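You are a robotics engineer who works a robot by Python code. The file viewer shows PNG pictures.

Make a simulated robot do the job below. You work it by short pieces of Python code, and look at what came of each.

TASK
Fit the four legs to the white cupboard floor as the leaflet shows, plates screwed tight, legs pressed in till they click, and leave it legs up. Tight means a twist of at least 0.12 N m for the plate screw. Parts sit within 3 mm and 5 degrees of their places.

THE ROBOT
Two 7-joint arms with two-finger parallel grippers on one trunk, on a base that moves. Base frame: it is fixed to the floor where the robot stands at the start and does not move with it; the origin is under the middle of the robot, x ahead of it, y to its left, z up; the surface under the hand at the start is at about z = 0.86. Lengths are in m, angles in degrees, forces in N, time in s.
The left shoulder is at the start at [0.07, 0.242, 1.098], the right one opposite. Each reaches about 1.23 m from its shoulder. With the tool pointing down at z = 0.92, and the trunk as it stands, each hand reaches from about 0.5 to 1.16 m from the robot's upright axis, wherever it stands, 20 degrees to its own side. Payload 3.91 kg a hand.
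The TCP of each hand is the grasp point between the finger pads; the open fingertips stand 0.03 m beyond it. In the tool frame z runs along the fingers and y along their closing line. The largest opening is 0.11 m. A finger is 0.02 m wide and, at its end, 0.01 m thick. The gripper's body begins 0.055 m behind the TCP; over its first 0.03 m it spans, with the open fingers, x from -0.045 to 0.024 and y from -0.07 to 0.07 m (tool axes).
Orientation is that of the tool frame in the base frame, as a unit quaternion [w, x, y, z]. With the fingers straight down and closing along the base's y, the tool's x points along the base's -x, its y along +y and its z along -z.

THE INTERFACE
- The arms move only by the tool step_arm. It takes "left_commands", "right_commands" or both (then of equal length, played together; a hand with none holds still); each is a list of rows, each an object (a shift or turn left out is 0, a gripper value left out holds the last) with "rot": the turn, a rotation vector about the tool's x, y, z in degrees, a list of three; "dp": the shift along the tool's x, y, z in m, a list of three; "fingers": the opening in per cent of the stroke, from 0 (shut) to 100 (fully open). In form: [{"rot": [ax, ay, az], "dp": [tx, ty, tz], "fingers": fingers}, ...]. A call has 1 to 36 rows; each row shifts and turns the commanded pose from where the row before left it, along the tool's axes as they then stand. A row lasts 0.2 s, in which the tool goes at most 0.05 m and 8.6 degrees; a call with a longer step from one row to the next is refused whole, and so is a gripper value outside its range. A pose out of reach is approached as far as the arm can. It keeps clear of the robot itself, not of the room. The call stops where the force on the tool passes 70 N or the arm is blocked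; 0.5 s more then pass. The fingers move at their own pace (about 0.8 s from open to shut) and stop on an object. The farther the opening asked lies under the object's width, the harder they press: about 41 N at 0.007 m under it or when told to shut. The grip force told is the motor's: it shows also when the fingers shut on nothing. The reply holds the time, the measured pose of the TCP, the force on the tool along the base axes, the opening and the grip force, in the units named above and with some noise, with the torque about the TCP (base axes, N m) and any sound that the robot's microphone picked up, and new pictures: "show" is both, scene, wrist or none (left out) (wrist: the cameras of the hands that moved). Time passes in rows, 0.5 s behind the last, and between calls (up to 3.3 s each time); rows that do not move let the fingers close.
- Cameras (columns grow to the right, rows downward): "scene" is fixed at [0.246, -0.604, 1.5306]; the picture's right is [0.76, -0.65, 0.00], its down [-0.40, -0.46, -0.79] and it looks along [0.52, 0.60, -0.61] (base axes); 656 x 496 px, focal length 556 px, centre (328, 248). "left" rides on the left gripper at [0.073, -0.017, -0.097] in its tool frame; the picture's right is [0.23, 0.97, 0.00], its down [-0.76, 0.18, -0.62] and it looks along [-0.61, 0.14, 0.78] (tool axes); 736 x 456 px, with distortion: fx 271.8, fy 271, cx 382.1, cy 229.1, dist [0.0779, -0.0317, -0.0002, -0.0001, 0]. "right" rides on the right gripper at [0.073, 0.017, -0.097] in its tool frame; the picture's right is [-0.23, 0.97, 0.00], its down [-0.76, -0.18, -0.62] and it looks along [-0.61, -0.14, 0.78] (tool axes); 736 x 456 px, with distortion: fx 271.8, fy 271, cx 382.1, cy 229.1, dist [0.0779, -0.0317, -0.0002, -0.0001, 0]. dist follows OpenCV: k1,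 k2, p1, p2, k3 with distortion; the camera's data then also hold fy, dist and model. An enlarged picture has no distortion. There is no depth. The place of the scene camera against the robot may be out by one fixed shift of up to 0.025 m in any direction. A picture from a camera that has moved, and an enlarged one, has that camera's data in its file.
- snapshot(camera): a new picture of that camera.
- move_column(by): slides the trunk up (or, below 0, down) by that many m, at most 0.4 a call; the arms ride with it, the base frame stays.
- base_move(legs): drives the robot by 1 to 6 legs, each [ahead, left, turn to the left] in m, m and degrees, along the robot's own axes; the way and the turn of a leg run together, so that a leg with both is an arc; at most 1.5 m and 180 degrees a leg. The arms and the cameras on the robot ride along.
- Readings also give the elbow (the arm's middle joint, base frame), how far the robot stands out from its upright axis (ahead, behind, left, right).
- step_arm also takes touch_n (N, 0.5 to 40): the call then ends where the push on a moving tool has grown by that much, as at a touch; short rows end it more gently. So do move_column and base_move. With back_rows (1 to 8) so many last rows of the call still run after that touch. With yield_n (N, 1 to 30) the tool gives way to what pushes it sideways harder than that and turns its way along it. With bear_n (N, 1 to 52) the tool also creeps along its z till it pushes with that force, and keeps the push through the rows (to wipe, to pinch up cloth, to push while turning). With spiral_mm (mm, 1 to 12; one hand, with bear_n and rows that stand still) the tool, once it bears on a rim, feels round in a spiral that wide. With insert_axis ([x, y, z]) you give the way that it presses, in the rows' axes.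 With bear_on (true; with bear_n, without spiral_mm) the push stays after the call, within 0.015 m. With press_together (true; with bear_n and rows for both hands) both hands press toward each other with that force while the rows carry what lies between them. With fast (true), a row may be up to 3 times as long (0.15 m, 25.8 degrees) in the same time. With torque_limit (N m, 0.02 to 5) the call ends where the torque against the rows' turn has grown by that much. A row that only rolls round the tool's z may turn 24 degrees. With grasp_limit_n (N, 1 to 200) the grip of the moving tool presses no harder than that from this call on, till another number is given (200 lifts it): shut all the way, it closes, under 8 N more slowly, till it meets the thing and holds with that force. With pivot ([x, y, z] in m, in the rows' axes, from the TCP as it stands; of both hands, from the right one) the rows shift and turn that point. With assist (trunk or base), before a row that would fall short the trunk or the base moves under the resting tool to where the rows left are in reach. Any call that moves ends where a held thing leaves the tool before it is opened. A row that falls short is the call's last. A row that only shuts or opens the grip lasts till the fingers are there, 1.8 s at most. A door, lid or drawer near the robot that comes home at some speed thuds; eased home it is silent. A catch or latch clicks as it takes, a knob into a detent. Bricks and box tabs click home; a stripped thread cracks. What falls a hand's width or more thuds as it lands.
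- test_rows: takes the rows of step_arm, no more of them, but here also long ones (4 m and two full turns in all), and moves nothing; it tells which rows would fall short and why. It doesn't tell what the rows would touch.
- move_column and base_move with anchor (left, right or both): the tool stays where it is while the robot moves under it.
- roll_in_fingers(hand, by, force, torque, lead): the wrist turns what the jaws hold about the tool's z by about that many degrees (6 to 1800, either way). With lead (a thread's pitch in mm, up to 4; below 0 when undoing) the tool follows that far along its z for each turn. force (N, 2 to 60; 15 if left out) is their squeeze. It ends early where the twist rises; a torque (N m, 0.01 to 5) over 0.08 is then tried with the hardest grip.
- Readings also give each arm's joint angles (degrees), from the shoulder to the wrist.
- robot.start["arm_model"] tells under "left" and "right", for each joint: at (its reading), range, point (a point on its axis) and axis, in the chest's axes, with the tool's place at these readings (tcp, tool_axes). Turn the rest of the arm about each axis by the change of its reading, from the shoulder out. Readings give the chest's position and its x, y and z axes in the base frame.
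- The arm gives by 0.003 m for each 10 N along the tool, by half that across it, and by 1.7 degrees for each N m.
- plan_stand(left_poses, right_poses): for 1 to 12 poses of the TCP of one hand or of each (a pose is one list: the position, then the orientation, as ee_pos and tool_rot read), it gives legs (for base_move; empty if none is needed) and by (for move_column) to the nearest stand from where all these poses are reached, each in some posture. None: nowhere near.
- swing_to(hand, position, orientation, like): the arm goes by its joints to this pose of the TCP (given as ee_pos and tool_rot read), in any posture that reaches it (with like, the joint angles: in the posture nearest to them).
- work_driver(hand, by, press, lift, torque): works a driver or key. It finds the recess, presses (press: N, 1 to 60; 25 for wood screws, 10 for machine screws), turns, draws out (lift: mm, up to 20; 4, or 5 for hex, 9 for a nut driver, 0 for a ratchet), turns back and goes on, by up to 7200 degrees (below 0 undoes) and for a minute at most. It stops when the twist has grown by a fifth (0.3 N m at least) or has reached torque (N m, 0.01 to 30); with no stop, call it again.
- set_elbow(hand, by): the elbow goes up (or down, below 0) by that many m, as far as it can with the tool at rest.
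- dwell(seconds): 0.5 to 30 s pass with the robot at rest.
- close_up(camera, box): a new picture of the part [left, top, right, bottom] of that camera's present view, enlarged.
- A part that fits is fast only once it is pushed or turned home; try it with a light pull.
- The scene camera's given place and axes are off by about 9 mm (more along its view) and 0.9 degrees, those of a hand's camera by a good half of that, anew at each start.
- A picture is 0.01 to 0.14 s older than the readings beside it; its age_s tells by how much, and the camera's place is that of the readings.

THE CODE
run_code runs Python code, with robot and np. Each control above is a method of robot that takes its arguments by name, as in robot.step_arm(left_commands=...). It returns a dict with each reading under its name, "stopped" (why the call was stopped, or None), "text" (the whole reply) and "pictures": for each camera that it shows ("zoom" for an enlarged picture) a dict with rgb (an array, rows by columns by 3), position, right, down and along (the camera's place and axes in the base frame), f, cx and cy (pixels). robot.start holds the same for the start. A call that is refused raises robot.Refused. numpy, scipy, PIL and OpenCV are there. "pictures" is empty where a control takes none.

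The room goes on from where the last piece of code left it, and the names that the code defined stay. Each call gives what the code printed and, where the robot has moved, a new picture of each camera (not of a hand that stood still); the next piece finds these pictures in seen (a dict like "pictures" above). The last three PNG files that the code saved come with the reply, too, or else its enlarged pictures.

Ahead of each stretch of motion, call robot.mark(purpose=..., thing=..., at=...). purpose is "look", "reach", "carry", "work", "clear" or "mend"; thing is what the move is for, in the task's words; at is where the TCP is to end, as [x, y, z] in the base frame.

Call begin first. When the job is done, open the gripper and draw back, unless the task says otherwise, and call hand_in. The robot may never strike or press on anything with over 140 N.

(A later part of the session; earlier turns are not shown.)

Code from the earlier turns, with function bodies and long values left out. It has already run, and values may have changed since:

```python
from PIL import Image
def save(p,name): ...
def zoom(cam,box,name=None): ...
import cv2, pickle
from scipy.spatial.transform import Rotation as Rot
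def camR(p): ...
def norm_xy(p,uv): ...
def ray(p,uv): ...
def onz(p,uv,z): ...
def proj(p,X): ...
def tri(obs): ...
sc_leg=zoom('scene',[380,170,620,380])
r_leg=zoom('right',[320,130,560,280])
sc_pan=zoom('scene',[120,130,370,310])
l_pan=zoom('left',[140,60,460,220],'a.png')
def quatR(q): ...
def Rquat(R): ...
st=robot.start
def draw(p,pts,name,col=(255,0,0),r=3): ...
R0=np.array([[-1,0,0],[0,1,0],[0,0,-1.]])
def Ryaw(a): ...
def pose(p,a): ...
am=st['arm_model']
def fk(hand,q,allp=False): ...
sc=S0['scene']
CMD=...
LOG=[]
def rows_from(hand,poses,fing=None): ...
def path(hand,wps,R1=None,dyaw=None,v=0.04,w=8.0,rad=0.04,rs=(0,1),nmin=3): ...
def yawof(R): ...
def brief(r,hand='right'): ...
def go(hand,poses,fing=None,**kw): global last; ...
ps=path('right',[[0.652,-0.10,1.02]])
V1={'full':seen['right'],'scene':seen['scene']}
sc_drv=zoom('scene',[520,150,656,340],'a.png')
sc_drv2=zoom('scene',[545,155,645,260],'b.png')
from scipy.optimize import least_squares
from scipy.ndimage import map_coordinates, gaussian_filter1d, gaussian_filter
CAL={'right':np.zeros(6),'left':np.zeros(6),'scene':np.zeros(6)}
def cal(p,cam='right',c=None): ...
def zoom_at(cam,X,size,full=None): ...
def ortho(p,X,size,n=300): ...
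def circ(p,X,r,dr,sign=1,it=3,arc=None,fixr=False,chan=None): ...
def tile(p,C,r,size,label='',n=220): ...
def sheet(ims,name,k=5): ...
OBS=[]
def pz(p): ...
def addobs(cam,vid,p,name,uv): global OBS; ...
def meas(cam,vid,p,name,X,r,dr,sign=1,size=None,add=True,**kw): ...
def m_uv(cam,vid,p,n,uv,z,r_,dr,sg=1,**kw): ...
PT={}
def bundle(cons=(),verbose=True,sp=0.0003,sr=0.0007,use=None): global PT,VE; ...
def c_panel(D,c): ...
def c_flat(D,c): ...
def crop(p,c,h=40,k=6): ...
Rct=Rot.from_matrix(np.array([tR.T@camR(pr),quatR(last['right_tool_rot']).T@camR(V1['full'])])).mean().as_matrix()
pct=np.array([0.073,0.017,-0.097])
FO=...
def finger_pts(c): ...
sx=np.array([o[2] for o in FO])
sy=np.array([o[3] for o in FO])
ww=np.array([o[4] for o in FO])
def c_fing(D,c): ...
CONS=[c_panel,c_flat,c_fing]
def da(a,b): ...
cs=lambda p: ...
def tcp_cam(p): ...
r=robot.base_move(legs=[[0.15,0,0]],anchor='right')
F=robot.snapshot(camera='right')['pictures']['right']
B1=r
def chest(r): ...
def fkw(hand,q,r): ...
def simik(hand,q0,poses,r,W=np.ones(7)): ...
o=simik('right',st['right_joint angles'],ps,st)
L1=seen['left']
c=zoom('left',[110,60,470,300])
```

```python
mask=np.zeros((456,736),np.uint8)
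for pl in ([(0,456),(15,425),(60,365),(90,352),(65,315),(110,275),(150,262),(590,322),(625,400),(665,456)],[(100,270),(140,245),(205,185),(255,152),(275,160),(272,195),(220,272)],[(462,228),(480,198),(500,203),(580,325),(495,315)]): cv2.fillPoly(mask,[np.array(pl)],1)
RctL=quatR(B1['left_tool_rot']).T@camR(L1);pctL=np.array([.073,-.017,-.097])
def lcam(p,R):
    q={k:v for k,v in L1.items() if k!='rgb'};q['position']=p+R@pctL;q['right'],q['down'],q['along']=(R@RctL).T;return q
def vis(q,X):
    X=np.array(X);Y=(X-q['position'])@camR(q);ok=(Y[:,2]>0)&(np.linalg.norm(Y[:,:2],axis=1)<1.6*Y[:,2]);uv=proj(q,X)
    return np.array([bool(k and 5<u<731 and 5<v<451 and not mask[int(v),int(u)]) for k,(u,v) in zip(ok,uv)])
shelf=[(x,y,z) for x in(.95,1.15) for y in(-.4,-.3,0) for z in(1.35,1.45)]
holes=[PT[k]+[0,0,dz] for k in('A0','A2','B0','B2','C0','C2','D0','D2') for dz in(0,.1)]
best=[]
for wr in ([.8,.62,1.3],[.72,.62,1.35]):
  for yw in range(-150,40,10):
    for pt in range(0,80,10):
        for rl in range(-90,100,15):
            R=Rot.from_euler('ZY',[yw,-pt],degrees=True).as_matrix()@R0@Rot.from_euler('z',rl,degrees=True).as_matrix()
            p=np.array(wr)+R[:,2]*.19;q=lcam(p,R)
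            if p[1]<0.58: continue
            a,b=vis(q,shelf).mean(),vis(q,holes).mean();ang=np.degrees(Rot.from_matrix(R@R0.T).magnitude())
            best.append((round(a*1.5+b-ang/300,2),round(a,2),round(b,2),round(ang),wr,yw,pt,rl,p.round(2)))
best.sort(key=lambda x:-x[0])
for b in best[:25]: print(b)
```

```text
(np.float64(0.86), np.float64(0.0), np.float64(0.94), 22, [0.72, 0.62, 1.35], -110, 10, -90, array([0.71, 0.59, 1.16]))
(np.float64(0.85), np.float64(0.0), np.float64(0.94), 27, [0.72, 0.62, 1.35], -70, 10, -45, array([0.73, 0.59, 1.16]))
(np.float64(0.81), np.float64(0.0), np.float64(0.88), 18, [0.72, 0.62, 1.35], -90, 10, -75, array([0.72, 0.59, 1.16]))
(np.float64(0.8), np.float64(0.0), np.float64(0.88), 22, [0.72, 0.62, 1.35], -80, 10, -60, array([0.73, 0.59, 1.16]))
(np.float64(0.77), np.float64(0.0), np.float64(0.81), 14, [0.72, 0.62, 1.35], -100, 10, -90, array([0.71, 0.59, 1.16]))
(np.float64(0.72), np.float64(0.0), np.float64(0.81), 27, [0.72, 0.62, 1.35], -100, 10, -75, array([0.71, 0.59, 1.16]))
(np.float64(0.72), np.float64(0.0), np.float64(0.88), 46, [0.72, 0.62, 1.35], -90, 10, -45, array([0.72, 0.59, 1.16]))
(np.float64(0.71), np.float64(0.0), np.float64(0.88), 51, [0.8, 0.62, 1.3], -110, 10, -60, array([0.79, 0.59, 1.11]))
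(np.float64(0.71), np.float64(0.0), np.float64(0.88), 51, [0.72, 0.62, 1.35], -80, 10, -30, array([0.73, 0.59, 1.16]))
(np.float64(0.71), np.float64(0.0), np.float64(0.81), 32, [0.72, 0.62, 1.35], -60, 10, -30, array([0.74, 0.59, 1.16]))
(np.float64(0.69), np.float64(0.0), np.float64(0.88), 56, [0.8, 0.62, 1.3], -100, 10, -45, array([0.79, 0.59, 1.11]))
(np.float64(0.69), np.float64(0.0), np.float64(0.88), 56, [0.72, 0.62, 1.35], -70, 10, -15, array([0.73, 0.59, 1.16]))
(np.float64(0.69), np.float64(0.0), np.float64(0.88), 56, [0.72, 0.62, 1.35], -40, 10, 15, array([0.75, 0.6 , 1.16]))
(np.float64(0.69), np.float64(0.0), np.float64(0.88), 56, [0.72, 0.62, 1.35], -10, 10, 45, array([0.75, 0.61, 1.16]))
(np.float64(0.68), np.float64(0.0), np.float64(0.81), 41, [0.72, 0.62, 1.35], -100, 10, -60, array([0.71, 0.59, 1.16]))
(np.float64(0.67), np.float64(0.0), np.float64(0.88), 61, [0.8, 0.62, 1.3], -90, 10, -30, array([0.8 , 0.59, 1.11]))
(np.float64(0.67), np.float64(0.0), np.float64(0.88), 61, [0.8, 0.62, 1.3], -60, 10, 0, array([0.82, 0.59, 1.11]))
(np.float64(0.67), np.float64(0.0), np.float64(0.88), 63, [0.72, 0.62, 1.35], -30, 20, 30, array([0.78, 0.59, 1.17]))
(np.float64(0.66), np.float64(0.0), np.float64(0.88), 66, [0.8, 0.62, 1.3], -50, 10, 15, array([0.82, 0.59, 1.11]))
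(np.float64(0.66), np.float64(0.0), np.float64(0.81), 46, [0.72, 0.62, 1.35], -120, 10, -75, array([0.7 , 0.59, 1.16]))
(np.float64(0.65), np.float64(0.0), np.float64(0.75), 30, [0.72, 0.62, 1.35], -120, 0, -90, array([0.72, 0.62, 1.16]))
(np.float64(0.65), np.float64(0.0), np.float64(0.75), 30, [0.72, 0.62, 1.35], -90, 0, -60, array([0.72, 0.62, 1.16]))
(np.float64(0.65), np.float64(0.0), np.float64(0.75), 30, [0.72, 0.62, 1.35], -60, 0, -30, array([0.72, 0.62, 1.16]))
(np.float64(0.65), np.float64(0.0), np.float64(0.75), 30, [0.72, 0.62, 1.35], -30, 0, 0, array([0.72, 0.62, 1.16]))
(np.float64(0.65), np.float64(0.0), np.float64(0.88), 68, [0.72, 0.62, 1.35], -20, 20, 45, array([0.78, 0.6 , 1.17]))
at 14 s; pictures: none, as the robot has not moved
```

```python
def ik(hand,p,R,q0,r,ez=None):
    lo,hi=np.array(am[hand]['range']).T
    def f(q):
        a,B,P=fkw(hand,q,r);return np.r_[(a-p)*100,Rot.from_matrix(B@R.T).as_rotvec()*30,(P[3][2]-ez)*3 if ez else 0,(q-q0)*1e-4]
    s=least_squares(f,np.clip(q0,lo+1,hi-1),bounds=(lo,hi));return s.x,np.abs(s.fun[:6]).max()
def ori(yw,pt,rl): return Rot.from_euler('ZY',[yw,-pt],degrees=True).as_matrix()@R0@Rot.from_euler('z',rl,degrees=True).as_matrix()
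q0=np.array(B1['left_joint angles'])
Ra=ori(-20,62,0);pa=np.array([.70,.46,1.30])+Ra[:,2]*.19
Rb=ori(-70,14,-50);pb=np.array([.76,.66,1.27])+Rb[:,2]*.19
qa,e=ik('left',pa,Ra,q0,B1,1.05);print(pa,qa,e,vis(lcam(pa,Ra),shelf))
qb,e=ik('left',pb,Rb,qa,B1,1.03);print(pb,qb,e,vis(lcam(pb,Rb),holes))
for a,b in((q0,qa),(qa,qb)):
    for t in np.linspace(0,1,6):
        p,R,P=fkw('left',a+(b-a)*t,B1);print(p,'elbow',P[3],'wrist',P[5])
```

```text
[0.8576 0.4026 1.2108] [ 36.6186  65.7428 -15.1671 124.2365  62.3385 -62.6969  23.3127] 2.521262348266938e-06 [False False False False  True  True  True  True  True  True False False]
[0.7757 0.6168 1.0856] [  25.8765   65.7676   -0.9305  103.7439   84.8933 -111.4577    0.1751] 6.958114238928128e-07 [False False False False  True  True  True  True False False False False False False False False]
[0.899  0.3208 1.2756] elbow [0.5741 0.6333 1.2461] wrist [0.8979 0.3209 1.4657]
[0.9055 0.3265 1.2308] elbow [0.5489 0.6561 1.1818] wrist [0.8719 0.3535 1.4158]
[0.9057 0.341  1.2029] elbow [0.5118 0.6779 1.1283] wrist [0.8373 0.3875 1.374 ]
[0.8985 0.3622 1.1911] elbow [0.4659 0.6982 1.0877] wrist [0.7957 0.4189 1.3405]
[0.8827 0.3851 1.1944] elbow [0.4152 0.717  1.0616] wrist [0.7491 0.444  1.316 ]
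[0.8576 0.4026 1.2108] elbow [0.3636 0.7338 1.05  ] wrist [0.7    0.46   1.3001]
[0.8576 0.4026 1.2108] elbow [0.3636 0.7338 1.05  ] wrist [0.7    0.46   1.3001]
[0.859  0.4523 1.1774] elbow [0.3567 0.7345 1.0455] wrist [0.7183 0.4967 1.2972]
[0.8496 0.4987 1.1467] elbow [0.3497 0.7353 1.0412] wrist [0.7337 0.5354 1.2928]
[0.8312 0.5413 1.1205] elbow [0.3425 0.736  1.0372] wrist [0.7459 0.5757 1.2868]
[0.806  0.5804 1.0999] elbow [0.3351 0.7368 1.0335] wrist [0.7547 0.6174 1.2792]
[0.7757 0.6168 1.0856] elbow [0.3276 0.7375 1.03  ] wrist [0.7601 0.66   1.27  ]
at 14 s; pictures: none, as the robot has not moved
```

```python
for yw in(-40,-30,-20,-10,0):
    for pt in(55,65):
      for rl in (0,20,40):
        R=ori(yw,pt,rl);p=np.array([.72,.46,1.26])+R[:,2]*.19;print(yw,pt,rl,vis(lcam(p,R),shelf).astype(int))
best=[]
for wr in ([.70,.64,1.27],[.64,.64,1.3],[.58,.64,1.32]):
  for yw in range(-90,30,10):
    for pt in range(10,60,10):
        for rl in range(-75,100,15):
            R=ori(yw,pt,rl);p=np.array(wr)+R[:,2]*.19
            if p[1]<0.6: continue
            b=vis(lcam(p,R),holes).mean()
            if b>0.8:
                q,e=ik('left',p,R,qa,B1,0.96);P=fkw('left',q,B1)[2]
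                best.append((round(b-P[3][1]*4,2),b,wr,yw,pt,rl,p.round(2),P[3].round(3),q.round(0),e<1e-2))
best.sort(key=lambda x:-x[0])
for b in best[:12]: print(b)
```

```text
-40 55 0 [1 0 0 0 0 0 0 0 0 0 0 0]
-40 55 20 [0 0 0 0 0 0 0 0 0 0 0 0]
-40 55 40 [0 0 0 0 0 0 0 0 0 0 1 0]
-40 65 0 [1 1 1 0 0 0 0 0 0 0 1 0]
-40 65 20 [0 0 0 0 0 0 1 1 1 1 1 0]
-40 65 40 [0 0 0 0 0 0 1 1 1 1 1 1]
-30 55 0 [0 0 1 1 0 0 1 0 0 0 0 0]
-30 55 20 [0 0 0 0 0 0 0 0 0 0 0 0]
-30 55 40 [0 0 0 0 0 0 0 0 0 0 0 0]
-30 65 0 [0 0 1 1 0 0 1 1 1 0 1 0]
-30 65 20 [0 0 0 0 0 0 0 0 1 0 1 0]
-30 65 40 [0 0 0 0 0 0 1 0 1 0 1 0]
-20 55 0 [0 0 0 0 0 0 1 1 1 1 0 0]
-20 55 20 [1 0 1 0 0 0 0 0 0 0 0 0]
-20 55 40 [0 0 0 0 0 0 0 0 0 0 0 0]
-20 65 0 [0 0 0 0 1 1 1 1 1 1 0 0]
-20 65 20 [1 1 1 1 0 0 0 0 0 0 0 0]
-20 65 40 [0 0 0 0 0 0 0 0 0 0 0 0]
-10 55 0 [0 0 0 0 0 0 0 0 0 0 1 1]
-10 55 20 [0 0 0 0 0 0 1 0 1 0 0 0]
-10 55 40 [0 0 0 0 0 0 0 0 0 0 0 0]
-10 65 0 [0 0 0 0 0 0 0 0 0 0 1 0]
-10 65 20 [0 0 0 0 1 0 1 1 1 0 0 0]
-10 65 40 [0 0 0 0 0 0 0 0 0 0 0 0]
0 55 0 [0 0 0 0 0 0 0 0 0 0 0 0]
0 55 20 [0 0 0 0 0 0 0 0 0 0 0 0]
0 55 40 [0 0 0 0 0 0 0 0 0 0 0 0]
0 65 0 [0 0 0 0 0 0 0 0 0 0 0 0]
0 65 20 [0 0 0 0 0 0 0 0 0 0 0 0]
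0 65 40 [0 0 0 0 0 0 0 0 0 0 0 0]
(np.float64(-2.04), np.float64(1.0), [0.58, 0.64, 1.32], -60, 10, 90, array([0.6 , 0.61, 1.13]), array([0.176, 0.761, 1.049]), array([ 164.,  110., -135.,  123.,   94., -115., -125.]), np.False_)
(np.float64(-2.07), np.float64(0.8125), [0.58, 0.64, 1.32], -10, 40, 45, array([0.7 , 0.62, 1.17]), array([0.242, 0.721, 0.96 ]), array([  3.,  60.,  35., 123.,  73., -97., -38.]), np.True_)
(np.float64(-2.11), np.float64(0.9375), [0.58, 0.64, 1.32], -70, 10, -60, array([0.59, 0.61, 1.13]), array([0.172, 0.763, 1.057]), array([ 162.,  110., -134.,  123.,   96., -115.,   16.]), np.False_)
(np.float64(-2.11), np.float64(0.9375), [0.58, 0.64, 1.32], -70, 10, 75, array([0.59, 0.61, 1.13]), array([0.172, 0.763, 1.057]), array([ 162.,  110., -134.,  123.,   96., -115., -119.]), np.False_)
(np.float64(-2.15), np.float64(0.875), [0.58, 0.64, 1.32], -20, 10, 0, array([0.61, 0.63, 1.13]), array([0.185, 0.756, 1.036]), array([ 167.,  112., -138.,  123.,   86., -115.,    1.]), np.True_)
(np.float64(-2.19), np.float64(0.875), [0.58, 0.64, 1.32], -80, 10, 60, array([0.59, 0.61, 1.13]), array([0.167, 0.765, 1.067]), array([ 159.,  109., -132.,  123.,   98., -115., -114.]), np.False_)
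(np.float64(-2.2), np.float64(0.8125), [0.58, 0.64, 1.32], -30, 20, 60, array([0.64, 0.61, 1.14]), array([0.192, 0.752, 1.024]), array([ 170.,  113., -139.,  123.,   88., -107.,  -67.]), np.True_)
(np.float64(-2.2), np.float64(0.8125), [0.58, 0.64, 1.32], -20, 30, 15, array([0.67, 0.61, 1.16]), array([0.192, 0.752, 1.024]), array([ 170.,  113., -139.,  123.,   85.,  -97.,  -14.]), np.True_)
(np.float64(-2.2), np.float64(0.8125), [0.58, 0.64, 1.32], -20, 30, 75, array([0.67, 0.61, 1.16]), array([0.192, 0.752, 1.024]), array([ 170.,  113., -139.,  123.,   85.,  -97.,  -74.]), np.True_)
(np.float64(-2.2), np.float64(0.8125), [0.58, 0.64, 1.32], -20, 30, 90, array([0.67, 0.61, 1.16]), array([0.192, 0.752, 1.024]), array([ 170.,  113., -139.,  123.,   85.,  -97.,  -89.]), np.True_)
(np.float64(-2.2), np.float64(0.8125), [0.58, 0.64, 1.32], -10, 30, 45, array([0.67, 0.62, 1.16]), array([0.192, 0.752, 1.024]), array([ 170.,  113., -139.,  123.,   80.,  -97.,  -36.]), np.True_)
(np.float64(-2.22), np.float64(0.875), [0.64, 0.64, 1.3], -90, 10, 60, array([0.64, 0.61, 1.11]), array([0.203, 0.773, 1.094]), array([ 168.,  104., -147.,  118.,   96., -111., -125.]), np.False_)
at 14 s; pictures: none, as the robot has not moved
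```

```python
best=[]
for wr in ([.6,.68,1.25],[.52,.68,1.28]):
  for yw in range(-50,10,5):
    for pt in range(40,100,10):
        for rl in range(0,121,15):
            R=ori(yw,pt,rl);p=np.array(wr)+R[:,2]*.19
            if p[1]<0.6: continue
            c=lcam(p,R);a,b=vis(c,shelf).mean(),vis(c,holes).mean()
            best.append((round(a*1.5+b,2),round(a,2),b,wr,yw,pt,rl,p.round(3)))
best.sort(key=lambda x:-x[0])
for b in best[:10]:
    q,e=ik('left',b[-1],ori(*b[4:7]),qa,B1,0.88);print(b,q.round(0),fkw('left',q,B1)[2][3],e<1e-2)
b=best[0];q,e=ik('left',b[-1],ori(*b[4:7]),qa,B1,0.88)
for t in np.linspace(0,1,9):
    p,R,P=fkw('left',q0+(q-q0)*t,B1);print(p,'elbow',P[3],'wrist',P[5])
```

```text
(np.float64(2.5), np.float64(1.0), np.float64(1.0), [0.52, 0.68, 1.28], -30, 50, 105, array([0.646, 0.607, 1.158])) [  -1.   49.   46.  125.   86.  -97. -119.] [0.2191 0.6706 0.88  ] True
(np.float64(2.25), np.float64(1.0), np.float64(0.75), [0.52, 0.68, 1.28], -25, 60, 120, array([0.669, 0.61 , 1.185])) [ 170.  126. -131.  125.   88.  -78. -131.] [0.1704 0.7001 0.9219] True
(np.float64(2.19), np.float64(0.83), np.float64(0.9375), [0.52, 0.68, 1.28], -40, 40, 90, array([0.614, 0.601, 1.134])) [ 170.  126. -131.  125.   94. -100. -111.] [0.1705 0.7002 0.922 ] True
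(np.float64(2.12), np.float64(0.83), np.float64(0.875), [0.52, 0.68, 1.28], -25, 50, 105, array([0.652, 0.618, 1.158])) [  -1.   49.   46.  125.   82.  -96. -117.] [0.2192 0.6706 0.88  ] True
(np.float64(2.12), np.float64(1.0), np.float64(0.625), [0.52, 0.68, 1.28], -20, 60, 120, array([0.675, 0.624, 1.185])) [ 170.  126. -131.  125.   84.  -78. -128.] [0.1705 0.7004 0.9223] True
(np.float64(2.06), np.float64(0.75), np.float64(0.9375), [0.6, 0.68, 1.25], -40, 40, 90, array([0.694, 0.601, 1.104])) [ 170.  118. -143.  119.   92.  -88. -113.] [0.1848 0.7307 0.9748] False
(np.float64(2.0), np.float64(1.0), np.float64(0.5), [0.6, 0.68, 1.25], -25, 60, 120, array([0.749, 0.61 , 1.155])) [ 170.  118. -143.  119.  -93.   66.   48.] [0.1847 0.7305 0.9744] False
(np.float64(2.0), np.float64(1.0), np.float64(0.5), [0.6, 0.68, 1.25], -20, 60, 120, array([0.755, 0.624, 1.155])) [ 170.  118. -143.  119.  -98.   65.   53.] [0.1848 0.7308 0.975 ] False
(np.float64(2.0), np.float64(0.67), np.float64(1.0), [0.52, 0.68, 1.28], -35, 40, 90, array([0.62 , 0.61 , 1.134])) [ 170.  126. -131.  125.   91. -100. -108.] [0.1704 0.6999 0.9216] True
(np.float64(2.0), np.float64(0.75), np.float64(0.875), [0.52, 0.68, 1.28], -25, 50, 120, array([0.652, 0.618, 1.158])) [ 170.  126. -131.  125.   86.  -88. -131.] [0.1705 0.7003 0.9222] True
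[0.899  0.3208 1.2756] elbow [0.5741 0.6333 1.2461] wrist [0.8979 0.3209 1.4657]
[0.888  0.3123 1.2526] elbow [0.5707 0.6361 1.1775] wrist [0.8795 0.3422 1.4401]
[0.8735 0.3224 1.2333] elbow [0.5535 0.6399 1.1104] wrist [0.8561 0.3805 1.4134]
[0.855  0.3495 1.2154] elbow [0.5229 0.6447 1.0475] wrist [0.8255 0.4312 1.3845]
[0.8308 0.3906 1.1978] elbow [0.4799 0.65   0.9915] wrist [0.7854 0.489  1.3539]
[0.7987 0.4418 1.1807] elbow [0.4257 0.6557 0.9447] wrist [0.734  0.5481 1.3243]
[0.7572 0.4984 1.1662] elbow [0.3625 0.6612 0.9094] wrist [0.671  0.6029 1.2994]
[0.7057 0.5552 1.1574] elbow [0.2927 0.6663 0.8874] wrist [0.5983 0.6482 1.2836]
[0.646 0.607 1.158] elbow [0.2191 0.6706 0.88  ] wrist [0.5199 0.6797 1.2801]
at 14 s; pictures: none, as the robot has not moved
```

```python
Rp=ori(-30,50,105);pp=np.array([0.625,0.62,1.16])
q,e=ik('left',pp,Rp,q,B1,0.88);print(q,e,vis(lcam(pp,Rp),shelf),vis(lcam(pp,Rp),holes))
robot.mark(purpose='clear',thing='left hand, away from the overhead obstacle and the cupboard floor',at=list(map(float,pp)))
r=robot.swing_to(hand='left',position=list(map(float,pp)),orientation=Rquat(Rp),like=list(map(float,q)));print(r['text'])
CMD['left']=[pp,Rp]
```

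```text
[  -3.3784   49.0142   50.2761  125.4312   88.1912  -98.1361 -120.439 ] 1.264849780469035e-07 [ True  True  True  True  True  True  True  True  True  True  True  True] [ True  True  True  True  True  True  True  True  True  True  True  True  True  True  True  True]
t: 25.8
left_ee_pos: [0.6252, 0.6201, 1.1614]
left_tool_rot: [0.337, 0.838, 0.345, 0.257]
left_force: [0.7, 0.1, 0.0]
left_wrist_torque: [-0.01, 0.01, 0.01]
left_width: 0.11
left_grip_force: 0.0
left_joint angles: [-64.6, 65.0, 82.2, 125.8, 106.6, -60.8, -125.4]
left_elbow: [0.0218, 0.7466, 1.1275]
right_ee_pos: [0.6531, -0.1007, 1.0218]
right_tool_rot: [-0.002, -0.001, 1.0, 0.0]
right_force: [0.0, -0.9, -0.5]
right_wrist_torque: [0.01, 0.0, 0.01]
right_width: 0.0657
right_grip_force: 0.2
right_joint angles: [92.0, 45.6, -92.3, 134.7, -89.7, 88.2, -90.9]
right_elbow: [0.605, -0.6037, 1.2282]
the left wrist leant on something, up to 7 N
trunk travel left (down, up): [-0.661, 0.279]
robot x, y, heading: [0.1284, 0.0014, 0.2]
stands out: [0.581, 0.27, 0.825, 0.68]
chest position: [0.1338, 0.0032, 1.2148]
chest axes: [[1.0, 0.0012, -0.0053], [-0.0013, 1.0, -0.0026], [0.0053, 0.0026, 1.0]]
stops so far: 1
at 26 s; pictures: scene, left
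```

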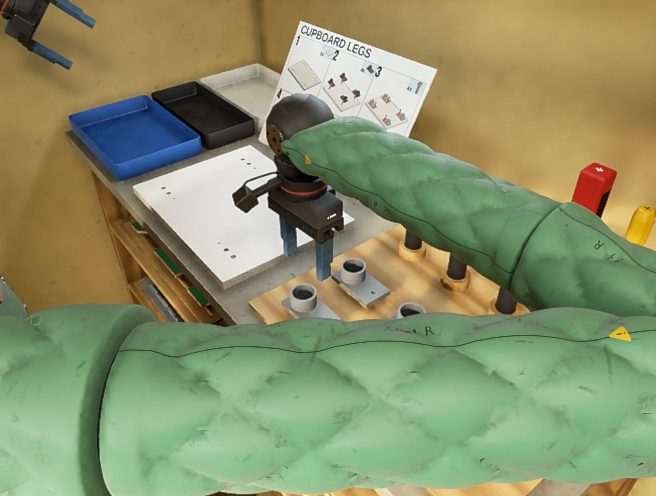

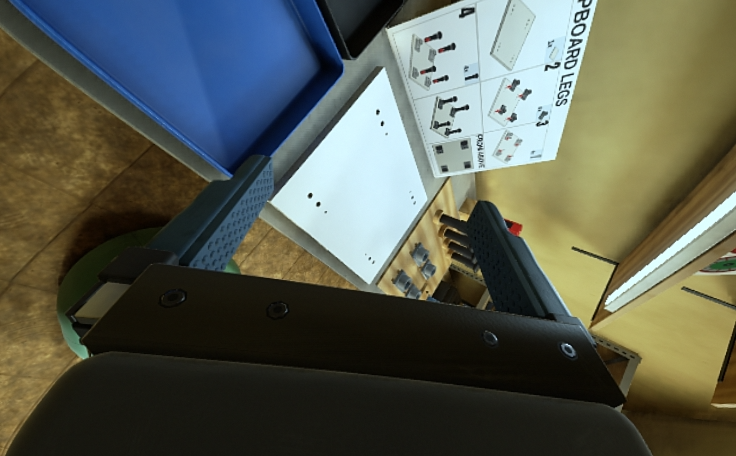

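```python
L2=seen['left'];B2=r
zs=zoom('left',[540,130,736,360],'a.png')
cl=lambda p:cal(p,'left')
for uv in [(420,160),(520,212)]: print(onz(cs(sc),uv,.86))
for uv in [(0,134),(150,172),(557,268)]: print(onz(cl(L1),uv,.86))
print(proj(cl(L2),[PT[k] for k in('A0','B0','C0','D0')]))
ex=np.array([np.cos(np.radians(-3.5)),np.sin(np.radians(-3.5)),0]);ey=np.array([-ex[1],ex[0],0])
for n,uv in [('back',(620,263)),('back',(735,150)),('lampback',(607,302)),('lampback',(735,192)),('lampfront',(610,311)),('lampfront',(735,208)),('front',(591,326)),('front',(735,234)),('top',(735,250))]:
    o,d=ray(cl(L2),uv);print(n,o@ex,o[2],'slope',d[2]/(d@ex),'y per x',(d@ey)/(d@ex))
```

```text
[1.1982 0.1399 0.86  ]
[ 1.188  -0.1441  0.86  ]
[ 1.1667 -0.3336  0.86  ]
[ 1.1887 -0.0845  0.86  ]
[1.2515 0.8768 0.86  ]
[[369.7953 261.1477]
 [411.1889 201.2733]
 [305.2466 192.5686]
 [373.5054 108.7391]]
back 0.5543911562805179 1.2320790011599958 slope 0.281757323503303 y per x -1.8535670024215052
back 0.5543911562805179 1.2320790011599958 slope 0.2860119240307988 y per x -0.9336639138730674
lampback 0.5543911562805179 1.2320790011599958 slope 0.39749180750052837 y per x -2.480156202468583
lampback 0.5543911562805179 1.2320790011599958 slope 0.37163620727752017 y per x -1.1079362615536228
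lampfront 0.5543911562805179 1.2320790011599958 slope 0.4566008707616523 y per x -2.6249151190266327
lampfront 0.5543911562805179 1.2320790011599958 slope 0.4097608752631229 y per x -1.1849713975761693
front 0.5543911562805179 1.2320790011599958 slope 0.4732222401906497 y per x -3.180916792974576
front 0.5543911562805179 1.2320790011599958 slope 0.47981257715916664 y per x -1.3259505484372611
top 0.5543911562805179 1.2320790011599958 slope 0.5288310064678605 y per x -1.4242481661830897
at 26 s; pictures: a.png
```

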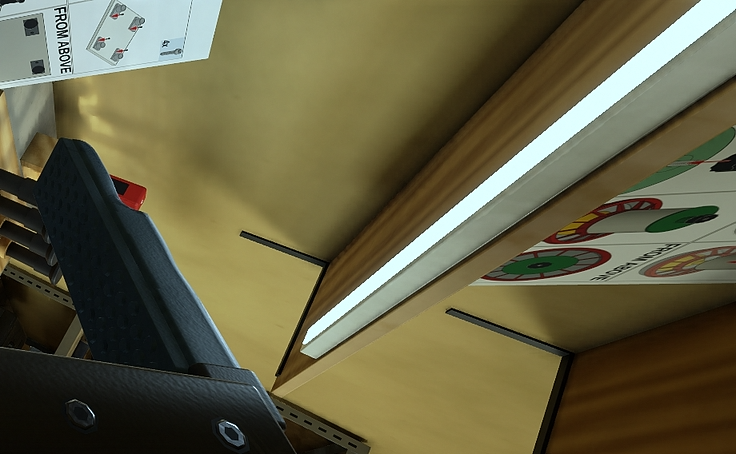

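```python
def snap():
    global F
    F=robot.snapshot(camera='right')['pictures']['right'];return F
def sync():
    p,R=tcp_cam(snap());CMD['right']=[p,R];print('at',p,'yaw %.2f'%yawof(R),'z',R[:,2]);return p,R
RAD={'h':.0035,'s':.018,'0':.0052,'1':.0052,'2':.0027}
def look(vid,names,add=True,cam='right',dr=.0015,P=None):
    Fu=robot.snapshot(camera=cam)['pictures'][cam];out={}
    for n in names:
        X=(P or PT)[n];z=zoom_at(cam,X,.05 if n[-1]=='s' else .02,Fu)
        out[n]=meas(cam,vid,z,n,X,RAD[n[-1]],dr,add=add);print('    off mm',((out[n]-X)*1e3).round(2))
    return out
sync();TIL=[]
look('v2',['P1s','P1h','P3s','P3h','P2s','P2h','A0','A1','B1','B2'],add=False,dr=.002)
sheet(TIL,'a.png')
```

```text
at [ 0.6526 -0.1007  1.0219] yaw 0.10 z [-0.0038 -0.0001 -1.    ]
v2 P1s [ 0.6622 -0.0768  0.9123] r 17.99 e 0.016 mm
    off mm [-0.86 -0.72  0.  ]
v2 P1h [ 0.659  -0.1289  0.8879] r 3.53 e 0.081 mm
    off mm [-1.   -0.72  0.  ]
v2 P3s [ 0.6539 -0.2169  0.9123] r 17.82 e 0.073 mm
    off mm [-1.09 -0.62  0.  ]
v2 P3h [ 0.651  -0.2688  0.8879] r 3.53 e 0.052 mm
    off mm [-0.83 -0.35  0.  ]
v2 P2s [ 0.7674 -0.0828  0.9123] r 17.98 e 0.033 mm
    off mm [-0.8  -0.77  0.  ]
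v2 P2h [ 0.7643 -0.1348  0.8879] r 3.53 e 0.036 mm
    off mm [-0.88 -0.67  0.  ]
v2 A0 [0.65   0.1153 0.8762] r 5.22 e 0.020 mm
    off mm [-0.59 -0.52  0.  ]
v2 A1 [0.6516 0.1414 0.8762] r 5.20 e 0.025 mm
    off mm [-0.63 -0.6   0.  ]
v2 B1 [0.8522 0.1291 0.8762] r 5.19 e 0.032 mm
    off mm [-0.63 -0.71  0.  ]
v2 B2 [0.854  0.1553 0.8762] r 2.79 e 0.029 mm
    off mm [-0.49 -0.56  0.  ]
at 26 s; pictures: a.png
```

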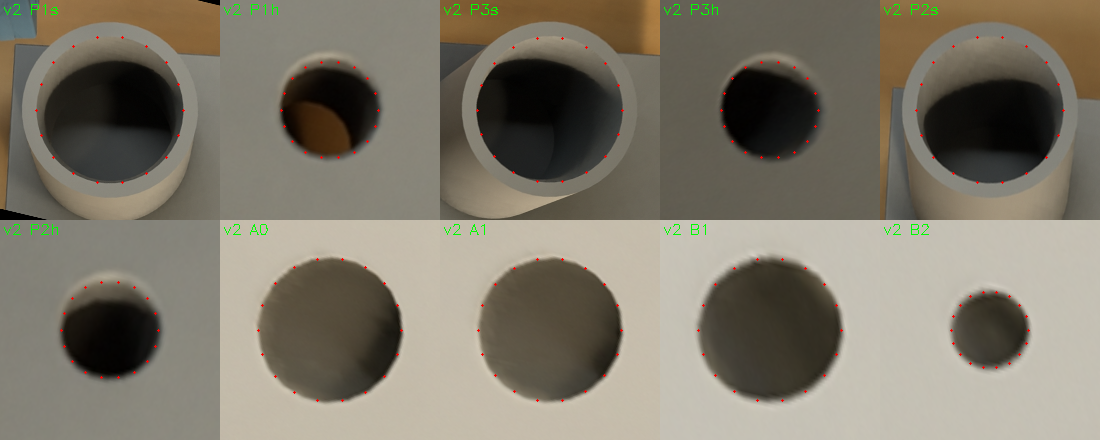

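```python
YAW=-3.5
g=np.array([0.6622,-0.0768,0.9215])
robot.mark(purpose='reach',thing='first plate',at=list(map(float,g)))
ps=path('right',[g+[0,0,.045],g],R1=Ryaw(YAW),v=.025,rs=(0,.7))
go('right',ps,60);p,R=sync();TIL=[]
o=look('v3',['P1s','P1h'],dr=.002)
sheet(TIL,'a.png');print((o['P1s']-p)@R)
z=zoom('right',[200,100,520,300],'b.png')
```

```text
t 27.6 stop: None | pos [0.6623, -0.0749, 0.9217] cmd [ 0.6622 -0.0768  0.9215] yaw -3.67 z [ 0.0019 -0.0021 -1.    ] F [-0.1, 0.6, 0.3] T [0.0, 0.03, -0.04] w 0.0657 g 0.0 
  q [84.8, 41.8, -97.8, 131.5, -100.9, 84.1, -85.8] elbow [0.6236, -0.5743, 1.1734]
  >> right joints allow a turn about the tool's z of: [260.0, -80.0]
  >> stops so far: 1
at [ 0.6625 -0.0764  0.9219] yaw -3.67 z [ 0.0016 -0.0027 -1.    ]
v3 P1s [ 0.6642 -0.0777  0.9123] r 18.06 e 0.022 mm
    off mm [ 1.06 -1.71  0.  ]
v3 P1h [ 0.6615 -0.1296  0.8879] r 4.11 e 0.275 mm
    off mm [ 1.51 -1.4   0.  ]
[-0.0017 -0.0012  0.0095]
at 28 s; pictures: scene, right, a.png, b.png
```

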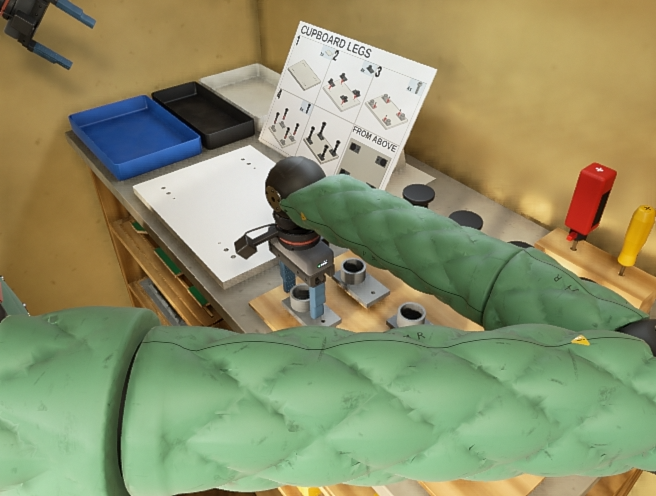

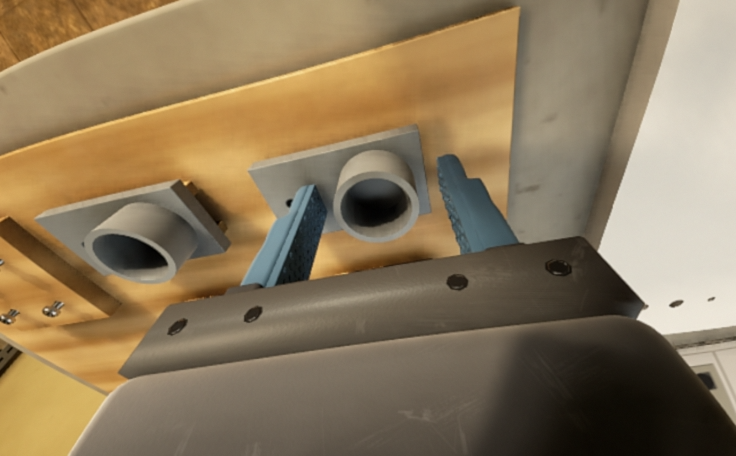

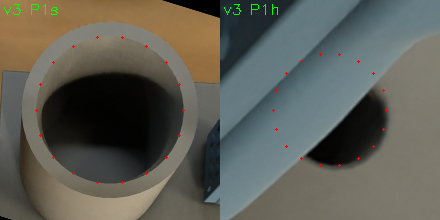

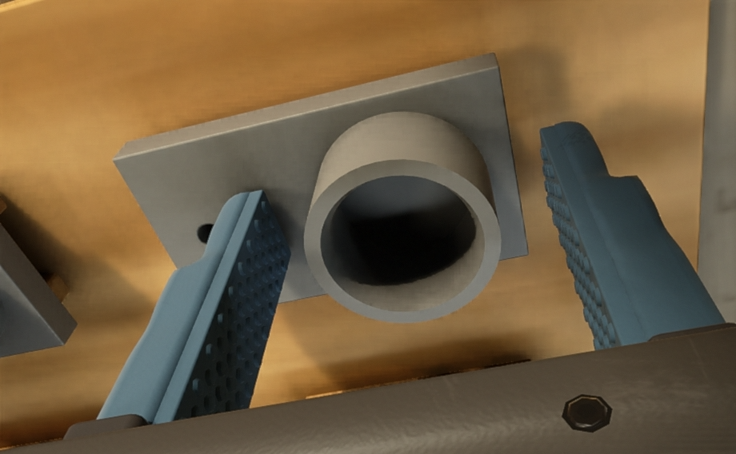

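```python
p,R=CMD['right']
t=p+R@np.array([-.0014,-.0011,0])
go('right',[(t,R),(t,R)],[50,0]);p,R=sync();TIL=[]
o=look('v4',['P1s','P1h'],dr=.002,add=False,P=o)
print([(o[k]-p)@R for k in o])
sheet(TIL,'a.png')
z=zoom('right',[235,110,455,250],'b.png')
```

```text
t 28.6 stop: None | pos [0.6635, -0.076, 0.9208] cmd [ 0.6638 -0.0776  0.9219] yaw -3.55 z [-0.0002 -0.006  -1.    ] F [-0.2, -0.8, -0.2] T [0.02, 0.0, -0.01] w 0.042 g 40.5 
  q [84.8, 41.8, -97.8, 131.3, -100.7, 84.3, -86.0] elbow [0.6236, -0.5743, 1.1734]
  >> right joints allow a turn about the tool's z of: [260.0, -80.0]
  >> stops so far: 1
at [ 0.6632 -0.076   0.9221] yaw -3.66 z [-0.0011 -0.0022 -1.    ]
v4 P1s [ 0.664  -0.0766  0.9123] r 18.11 e 0.024 mm
    off mm [-0.15  1.14  0.  ]
v4 P1h [ 0.6606 -0.1289  0.8879] r 3.57 e 0.123 mm
    off mm [-0.9   0.68  0.  ]
[array([-0.0009, -0.0005,  0.0097]), array([-0.0009, -0.0528,  0.0342])]
at 29 s; pictures: scene, right, a.png, b.png
```

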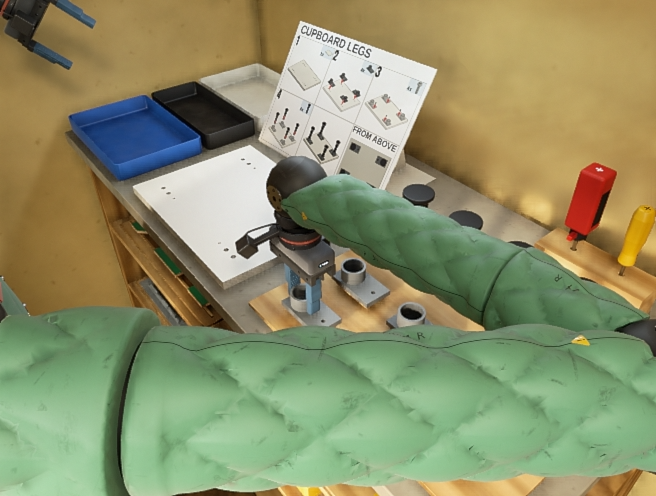

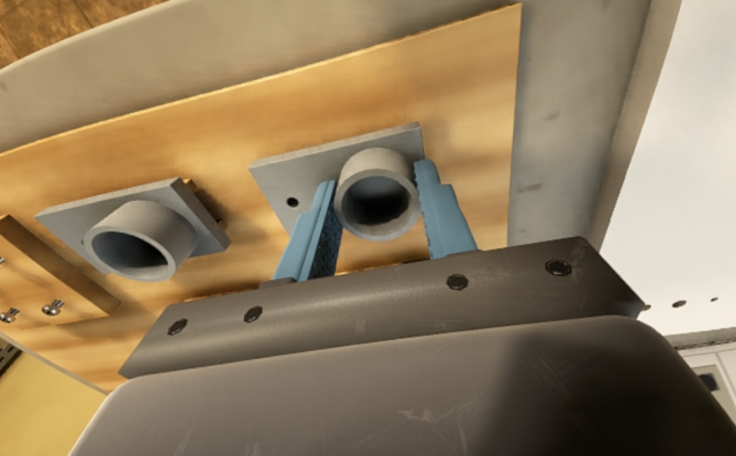

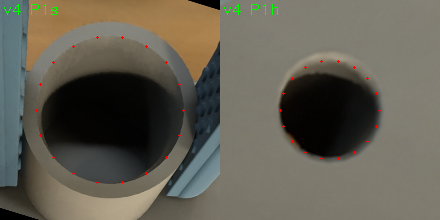

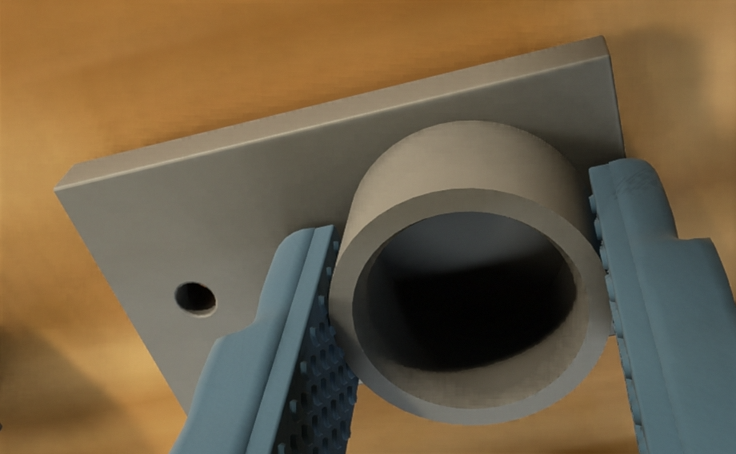

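```python
OBS=[o_ for o_ in OBS if o_[1]!='v3']
def edge_pts(p,a,b,nrm,dr=.004,n=30,thr=12,sign=-1):
    """points where brightness falls along nrm, near the segment a-b"""
    g=gaussian_filter(p['rgb'].astype(float).mean(2),0.8);H,W=g.shape;s=np.linspace(-dr,dr,121);out=[]
    for t in np.linspace(0,1,n):
        c=a+(b-a)*t;P=c+s[:,None]*nrm
        Y=(P-p['position'])@camR(p)
        if (Y[:,2]<=0.02).any() or (np.linalg.norm(Y[:,:2],axis=1)>1.6*Y[:,2]).any(): continue
        uv=proj(p,P)
        if uv.min()<3 or uv[:,0].max()>W-4 or uv[:,1].max()>H-4: continue
        v=map_coordinates(g,[uv[:,1],uv[:,0]],order=1);dv=sign*gaussian_filter1d(v,2.5,order=1);j=dv.argmax()
        if 8<j<112 and sign*(v[j+8]-v[j-8])>thr: out.append(P[j])
    return np.array(out).reshape(-1,3)
ZP=0.8762
def rel_edges(p,h0,h1,name):
    # frame from two holes
    A,_,_=circ(p,PT[h0],RAD[h0[-1]],.002);B,_,_=circ(p,PT[h1],RAD[h1[-1]],.002)
    d=B-A;d0=PT[h1]-PT[h0];ang=np.radians(-3.52)+np.arctan2(d[1],d[0])-np.arctan2(d0[1],d0[0]);u=np.array([np.cos(ang),np.sin(ang),0]);v=np.array([-u[1],u[0],0])
    c=(PT['A0']+PT['D0'])/2
    for nm,n_,t_,dist,hl in(('+u',u,v,.15,.19),('-u',-u,v,.15,.19),('+v',v,u,.2,.14),('-v',-v,u,.2,.14)):
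        E=edge_pts(p,c+n_*dist-t_*hl,c+n_*dist+t_*hl,n_)
        if len(E)>3: print(name,nm,len(E),'from',h0,np.median((E-A)@n_).round(4),'from',h1,np.median((E-B)@n_).round(4),'mad',np.median(abs(E@n_-np.median(E@n_))).round(5))
rel_edges(cl(l_pan),'B0','D0','l0');rel_edges(cs(sc_pan),'A0','D0','scene');rel_edges(cal(V1['full']),'A0','B1','v1')
INH={k[-1]:(o[k]-p)@R for k in o}
tA=PT['A0']+[0,-.0006,.0342+.008+.02]
ps=path('right',[p+[0,0,.05],tA+[0,0,.03],tA],dyaw=-180,v=.03,w=8.4,rs=(.08,1));print(len(ps))
print(robot.test_rows(right_commands=rows_from('right',ps))['text'])
for a,b in ps[:10]: print(a,yawof(b))
```

```text
l0 +u 30 from B0 0.05 from D0 0.0501 mad 0.00013
l0 +v 5 from B0 0.352 from D0 0.0507 mad 7e-05
l0 -v 10 from B0 0.0498 from D0 0.3511 mad 0.00023
scene +u 30 from A0 0.2513 from D0 0.0503 mad 7e-05
scene -u 30 from A0 0.0503 from D0 0.2513 mad 7e-05
scene +v 30 from A0 0.3521 from D0 0.0502 mad 0.00017
scene -v 30 from A0 0.0504 from D0 0.3523 mad 0.0001
v1 +u 10 from A0 0.2514 from B1 0.0504 mad 0.0008
v1 -v 23 from A0 0.0503 from B1 0.0767 mad 0.00027
26
every row is in reach
[ 0.6632 -0.076   0.9255] -3.6642094631368236
[ 0.6632 -0.076   0.9324] -3.6642094631368236
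[ 0.6632 -0.076   0.9428] -6.39148219040955
[ 0.663  -0.0743  0.953 ] -11.846027644955006
[ 0.6627 -0.069   0.9618] -20.027845826773188
[ 0.6621 -0.0604  0.9675] -28.209664008591368
[ 0.6615 -0.0505  0.9703] -36.39148219040955
[ 0.6608 -0.0402  0.9712] -44.573300372227735
[ 0.6601 -0.0298  0.9712] -52.755118554045914
[ 0.6594 -0.0195  0.971 ] -60.936936735864094
at 29 s; pictures: scene
```

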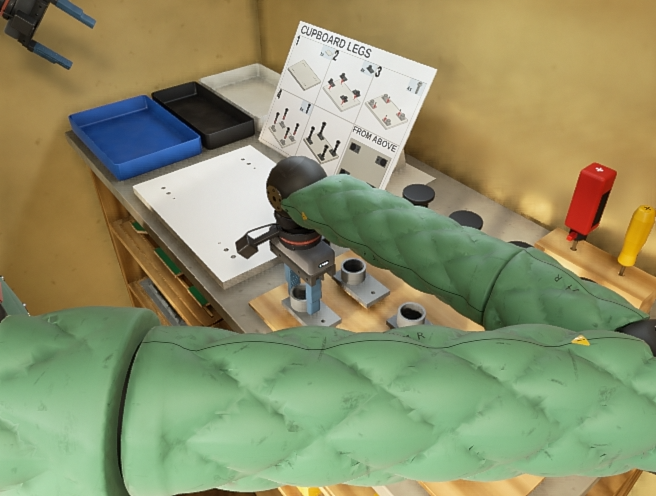

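```python
ps=path('right',[p+[0,0,.055],tA+[0,0,.035],tA],dyaw=-179.85,v=.03,w=8.4,rs=(.11,1))
robot.mark(purpose='carry',thing='first plate',at=[float(tA[0]),float(tA[1]),0.919])
go('right',ps);p,R=sync()
z=zoom('right',[235,110,455,250],'b.png')
```

```text
t 34.4 stop: None | pos [0.6509, 0.1138, 0.9368] cmd [0.6506 0.1153 0.9384] yaw 176.56 z [ 0.0001  0.004  -1.    ] F [0.1, 0.8, -1.2] T [-0.01, 0.02, -0.03] w 0.042 g 41.2 
  q [80.2, 19.6, -90.9, 121.6, -100.6, 90.9, 105.5] elbow [0.7113, -0.3861, 1.1285]
  >> right joints allow a turn about the tool's z of: [70.0, -270.0]
  >> stops so far: 1
at [0.6508 0.1131 0.9383] yaw 176.61 z [ 0.0032  0.0041 -1.    ]
at 34 s; pictures: scene, right, b.png
```

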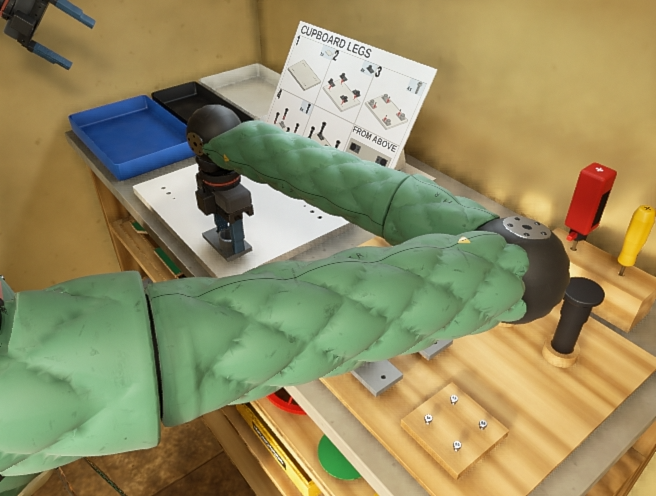

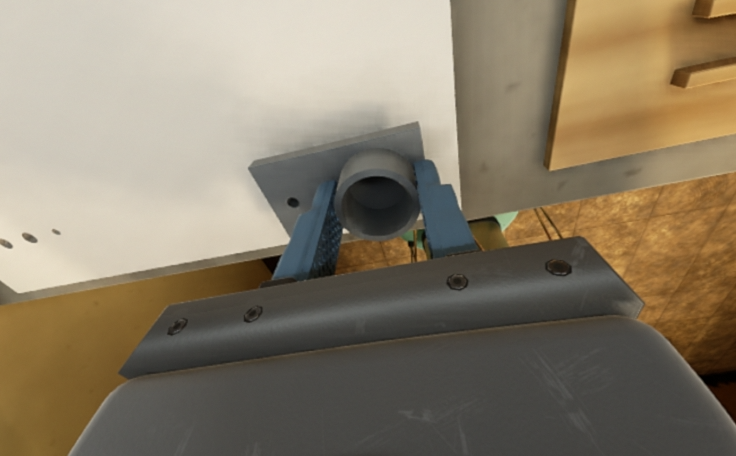

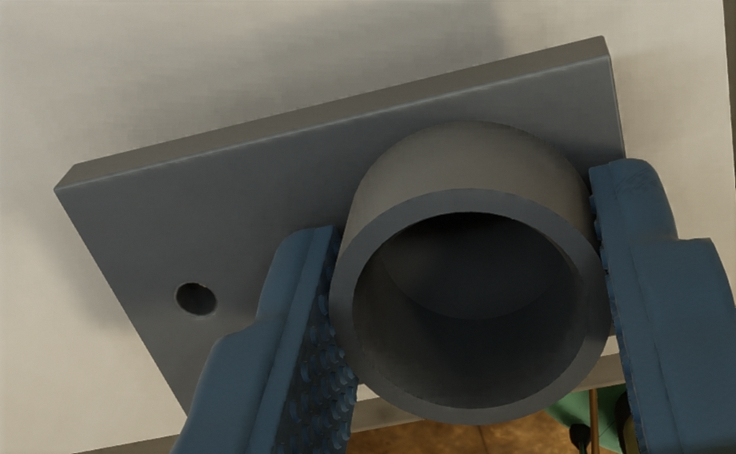

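```python
PM={}
for k,(su,sv) in dict(A=(-1,-1),B=(1,-1),C=(-1,1),D=(1,1)).items():
    for i in range(3): PM[k+str(i)]=np.array([su*.1,sv*(.15-.026*i),0])
PAN=np.r_[(PT['A0']+PT['D0'])/2,0,0,np.radians(-3.52)]
def pan_T(x): return x[:3],Rot.from_rotvec([x[3],x[4],0]).as_matrix()@Rot.from_euler('z',x[5]).as_matrix()
BODY=[(60,456),(115,375),(158,295),(585,232),(648,312),(736,400),(736,456)]
M_PLATE=[[(243,160),(420,117),(440,158),(484,256),(440,262),(410,240),(340,245),(338,285),(266,285),(282,235)]]
def tiles():
    return [(zoom('right',[x,y,x+246,y+152]),(x,y,x+246,y+152)) for x in(0,245,490) for y in(0,152,304)]
def panel_fit(polys,name='a.png',x0=None,upd=True):
    global PAN
    Fu=snap();Fc=cal(Fu);m=np.zeros((456,736),np.uint8)
    for pl in [BODY]+polys: cv2.fillPoly(m,[np.array(pl,np.int32)],1)
    m=cv2.dilate(m,np.ones((13,13),np.uint8));T=[(cal(z),b) for z,b in tiles()]
    def ok(P,b=(0,0,736,456),mg=0):
        Y=(P-Fc['position'])@camR(Fc);uv=proj(Fc,P)
        return np.array([y[2]>0 and np.hypot(y[0],y[1])<1.6*y[2] and b[0]+mg<=u<b[2]-mg and b[1]+mg<=v<b[3]-mg and not m[int(v),int(u)] for (u,v),y in zip(uv,Y)],bool)
    x=PAN.copy() if x0 is None else x0.copy();x[3:5]=0;xp=x.copy();HZ={}
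    for it,dr in enumerate((.006,.002)):
        c,A=pan_T(x);E=[];H=[]
        for ax,sg,dist,hl in((0,1,.15,.195),(0,-1,.15,.195),(1,1,.2,.145),(1,-1,.2,.145)):
            n_=A[:,ax]*sg;t_=A[:,1-ax]
            for z,b in T:
                P=edge_pts(z,c+n_*dist-t_*hl,c+n_*dist+t_*hl,n_,dr=dr,n=80,thr=8 if it==0 else 4)
                if len(P): E+=[(q,ax,sg,dist) for q in P[ok(P,b)]]
        for k in PM:
            X=c+A@PM[k]
            if ok(X[None],mg=9)[0]:
                if k not in HZ: HZ[k]=cal(zoom_at('right',X,.02,Fu))
                C,rr,e=circ(HZ[k],X,RAD[k[-1]],.0025 if it==0 else .0015)
                if e<.00012 and abs(rr-RAD[k[-1]])<.0003: H.append((C,k))
        o=Fc['position'];PE=np.array([e[0] for e in E]+[h[0] for h in H]);D=PE-o;ne=len(E)
        axs=np.array([e[1] for e in E]);sgs=np.array([e[2] for e in E]);ds=np.array([e[3] for e in E]);wt=(np.linalg.norm(D,axis=1)/.2)**2
        def f(x):
            c,A=pan_T(x);oo=(o-c)@A;dd=D@A;Q=oo+dd*(-oo[2]/dd[:,2:])
            re=(Q[np.arange(ne),axs]*sgs-ds)/(.0003*wt[:ne])
            rh=((Q[ne:,:2]-np.array([PM[h[1]][:2] for h in H]).reshape(-1,2))/(.0001*wt[ne:,None])).ravel()
            return np.r_[re,rh,(x[2]-ZP)/.001,x[3:5]/.003,(x[:2]-xp[:2])/.005,(x[5]-xp[5])/.01]
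        s=least_squares(f,x,x_scale=.001,loss='soft_l1');s=least_squares(f,s.x,x_scale=.001,loss='cauchy',f_scale=1.5);x=s.x
    im=Fu['rgb'].copy()
    for u,v in proj(Fc,PE): cv2.circle(im,(int(u+.5),int(v+.5)),1,(255,0,0),-1)
    Image.fromarray(im).save(name)
    print('panel',x[:3],'tilt',np.degrees(x[3:5]).round(2),'yaw %.2f'%np.degrees(x[5]),'edges',[(int(((axs==a)&(sgs==g)).sum())) for a in(0,1) for g in(1,-1)],'holes',[h[1] for h in H],'res %.2f'%np.median(abs(s.fun[:ne])),s.fun[ne:-6].round(1))
    if upd: PAN=x.copy()
    c,A=pan_T(x);return {k:c+A@PM[k] for k in PM},A
def plate_in_hand():
    p,R=tcp_cam(snap());global TIL;TIL=[]
    o=look('h',['Ps','Ph'],add=False,P={'P'+k:p+R@INH[k] for k in INH})
    s,h=o['Ps'],o['Ph'];print('in hand',(s-p)@R,(h-p)@R);return s,h
H,A=panel_fit(M_PLATE);s_,h_=plate_in_hand();sheet(TIL,'b.png')
print(H['A0'],H['A2'],'err',H['A0']-s_,H['A2']-h_)
zl=zoom_at('left',H['A1']+[0,0,.015],.06);save(zl,'c.png')
```

```text
panel [0.7593 0.2568 0.8772] tilt [-0.08 -0.02] yaw -3.53 edges [0, 50, 4, 26] holes ['C1', 'C2'] res 0.07 [-0.2 -0.  -0.3  0.4]
h Ps [0.65   0.1136 0.9285] r 18.09 e 0.047 mm
    off mm [ 0.02 -0.07  0.  ]
h Ph [0.6531 0.1659 0.9042] r 3.59 e 0.035 mm
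    off mm [-0.14 -0.09  0.  ]
in hand [-0.0009 -0.0004  0.0097] [-0.001  -0.0527  0.0342]
[0.6502 0.1133 0.8774] [0.6534 0.1652 0.8773] err [ 0.0002 -0.0003 -0.0512] [ 0.0003 -0.0007 -0.0269]
at 34 s; pictures: a.png, b.png, c.png
```

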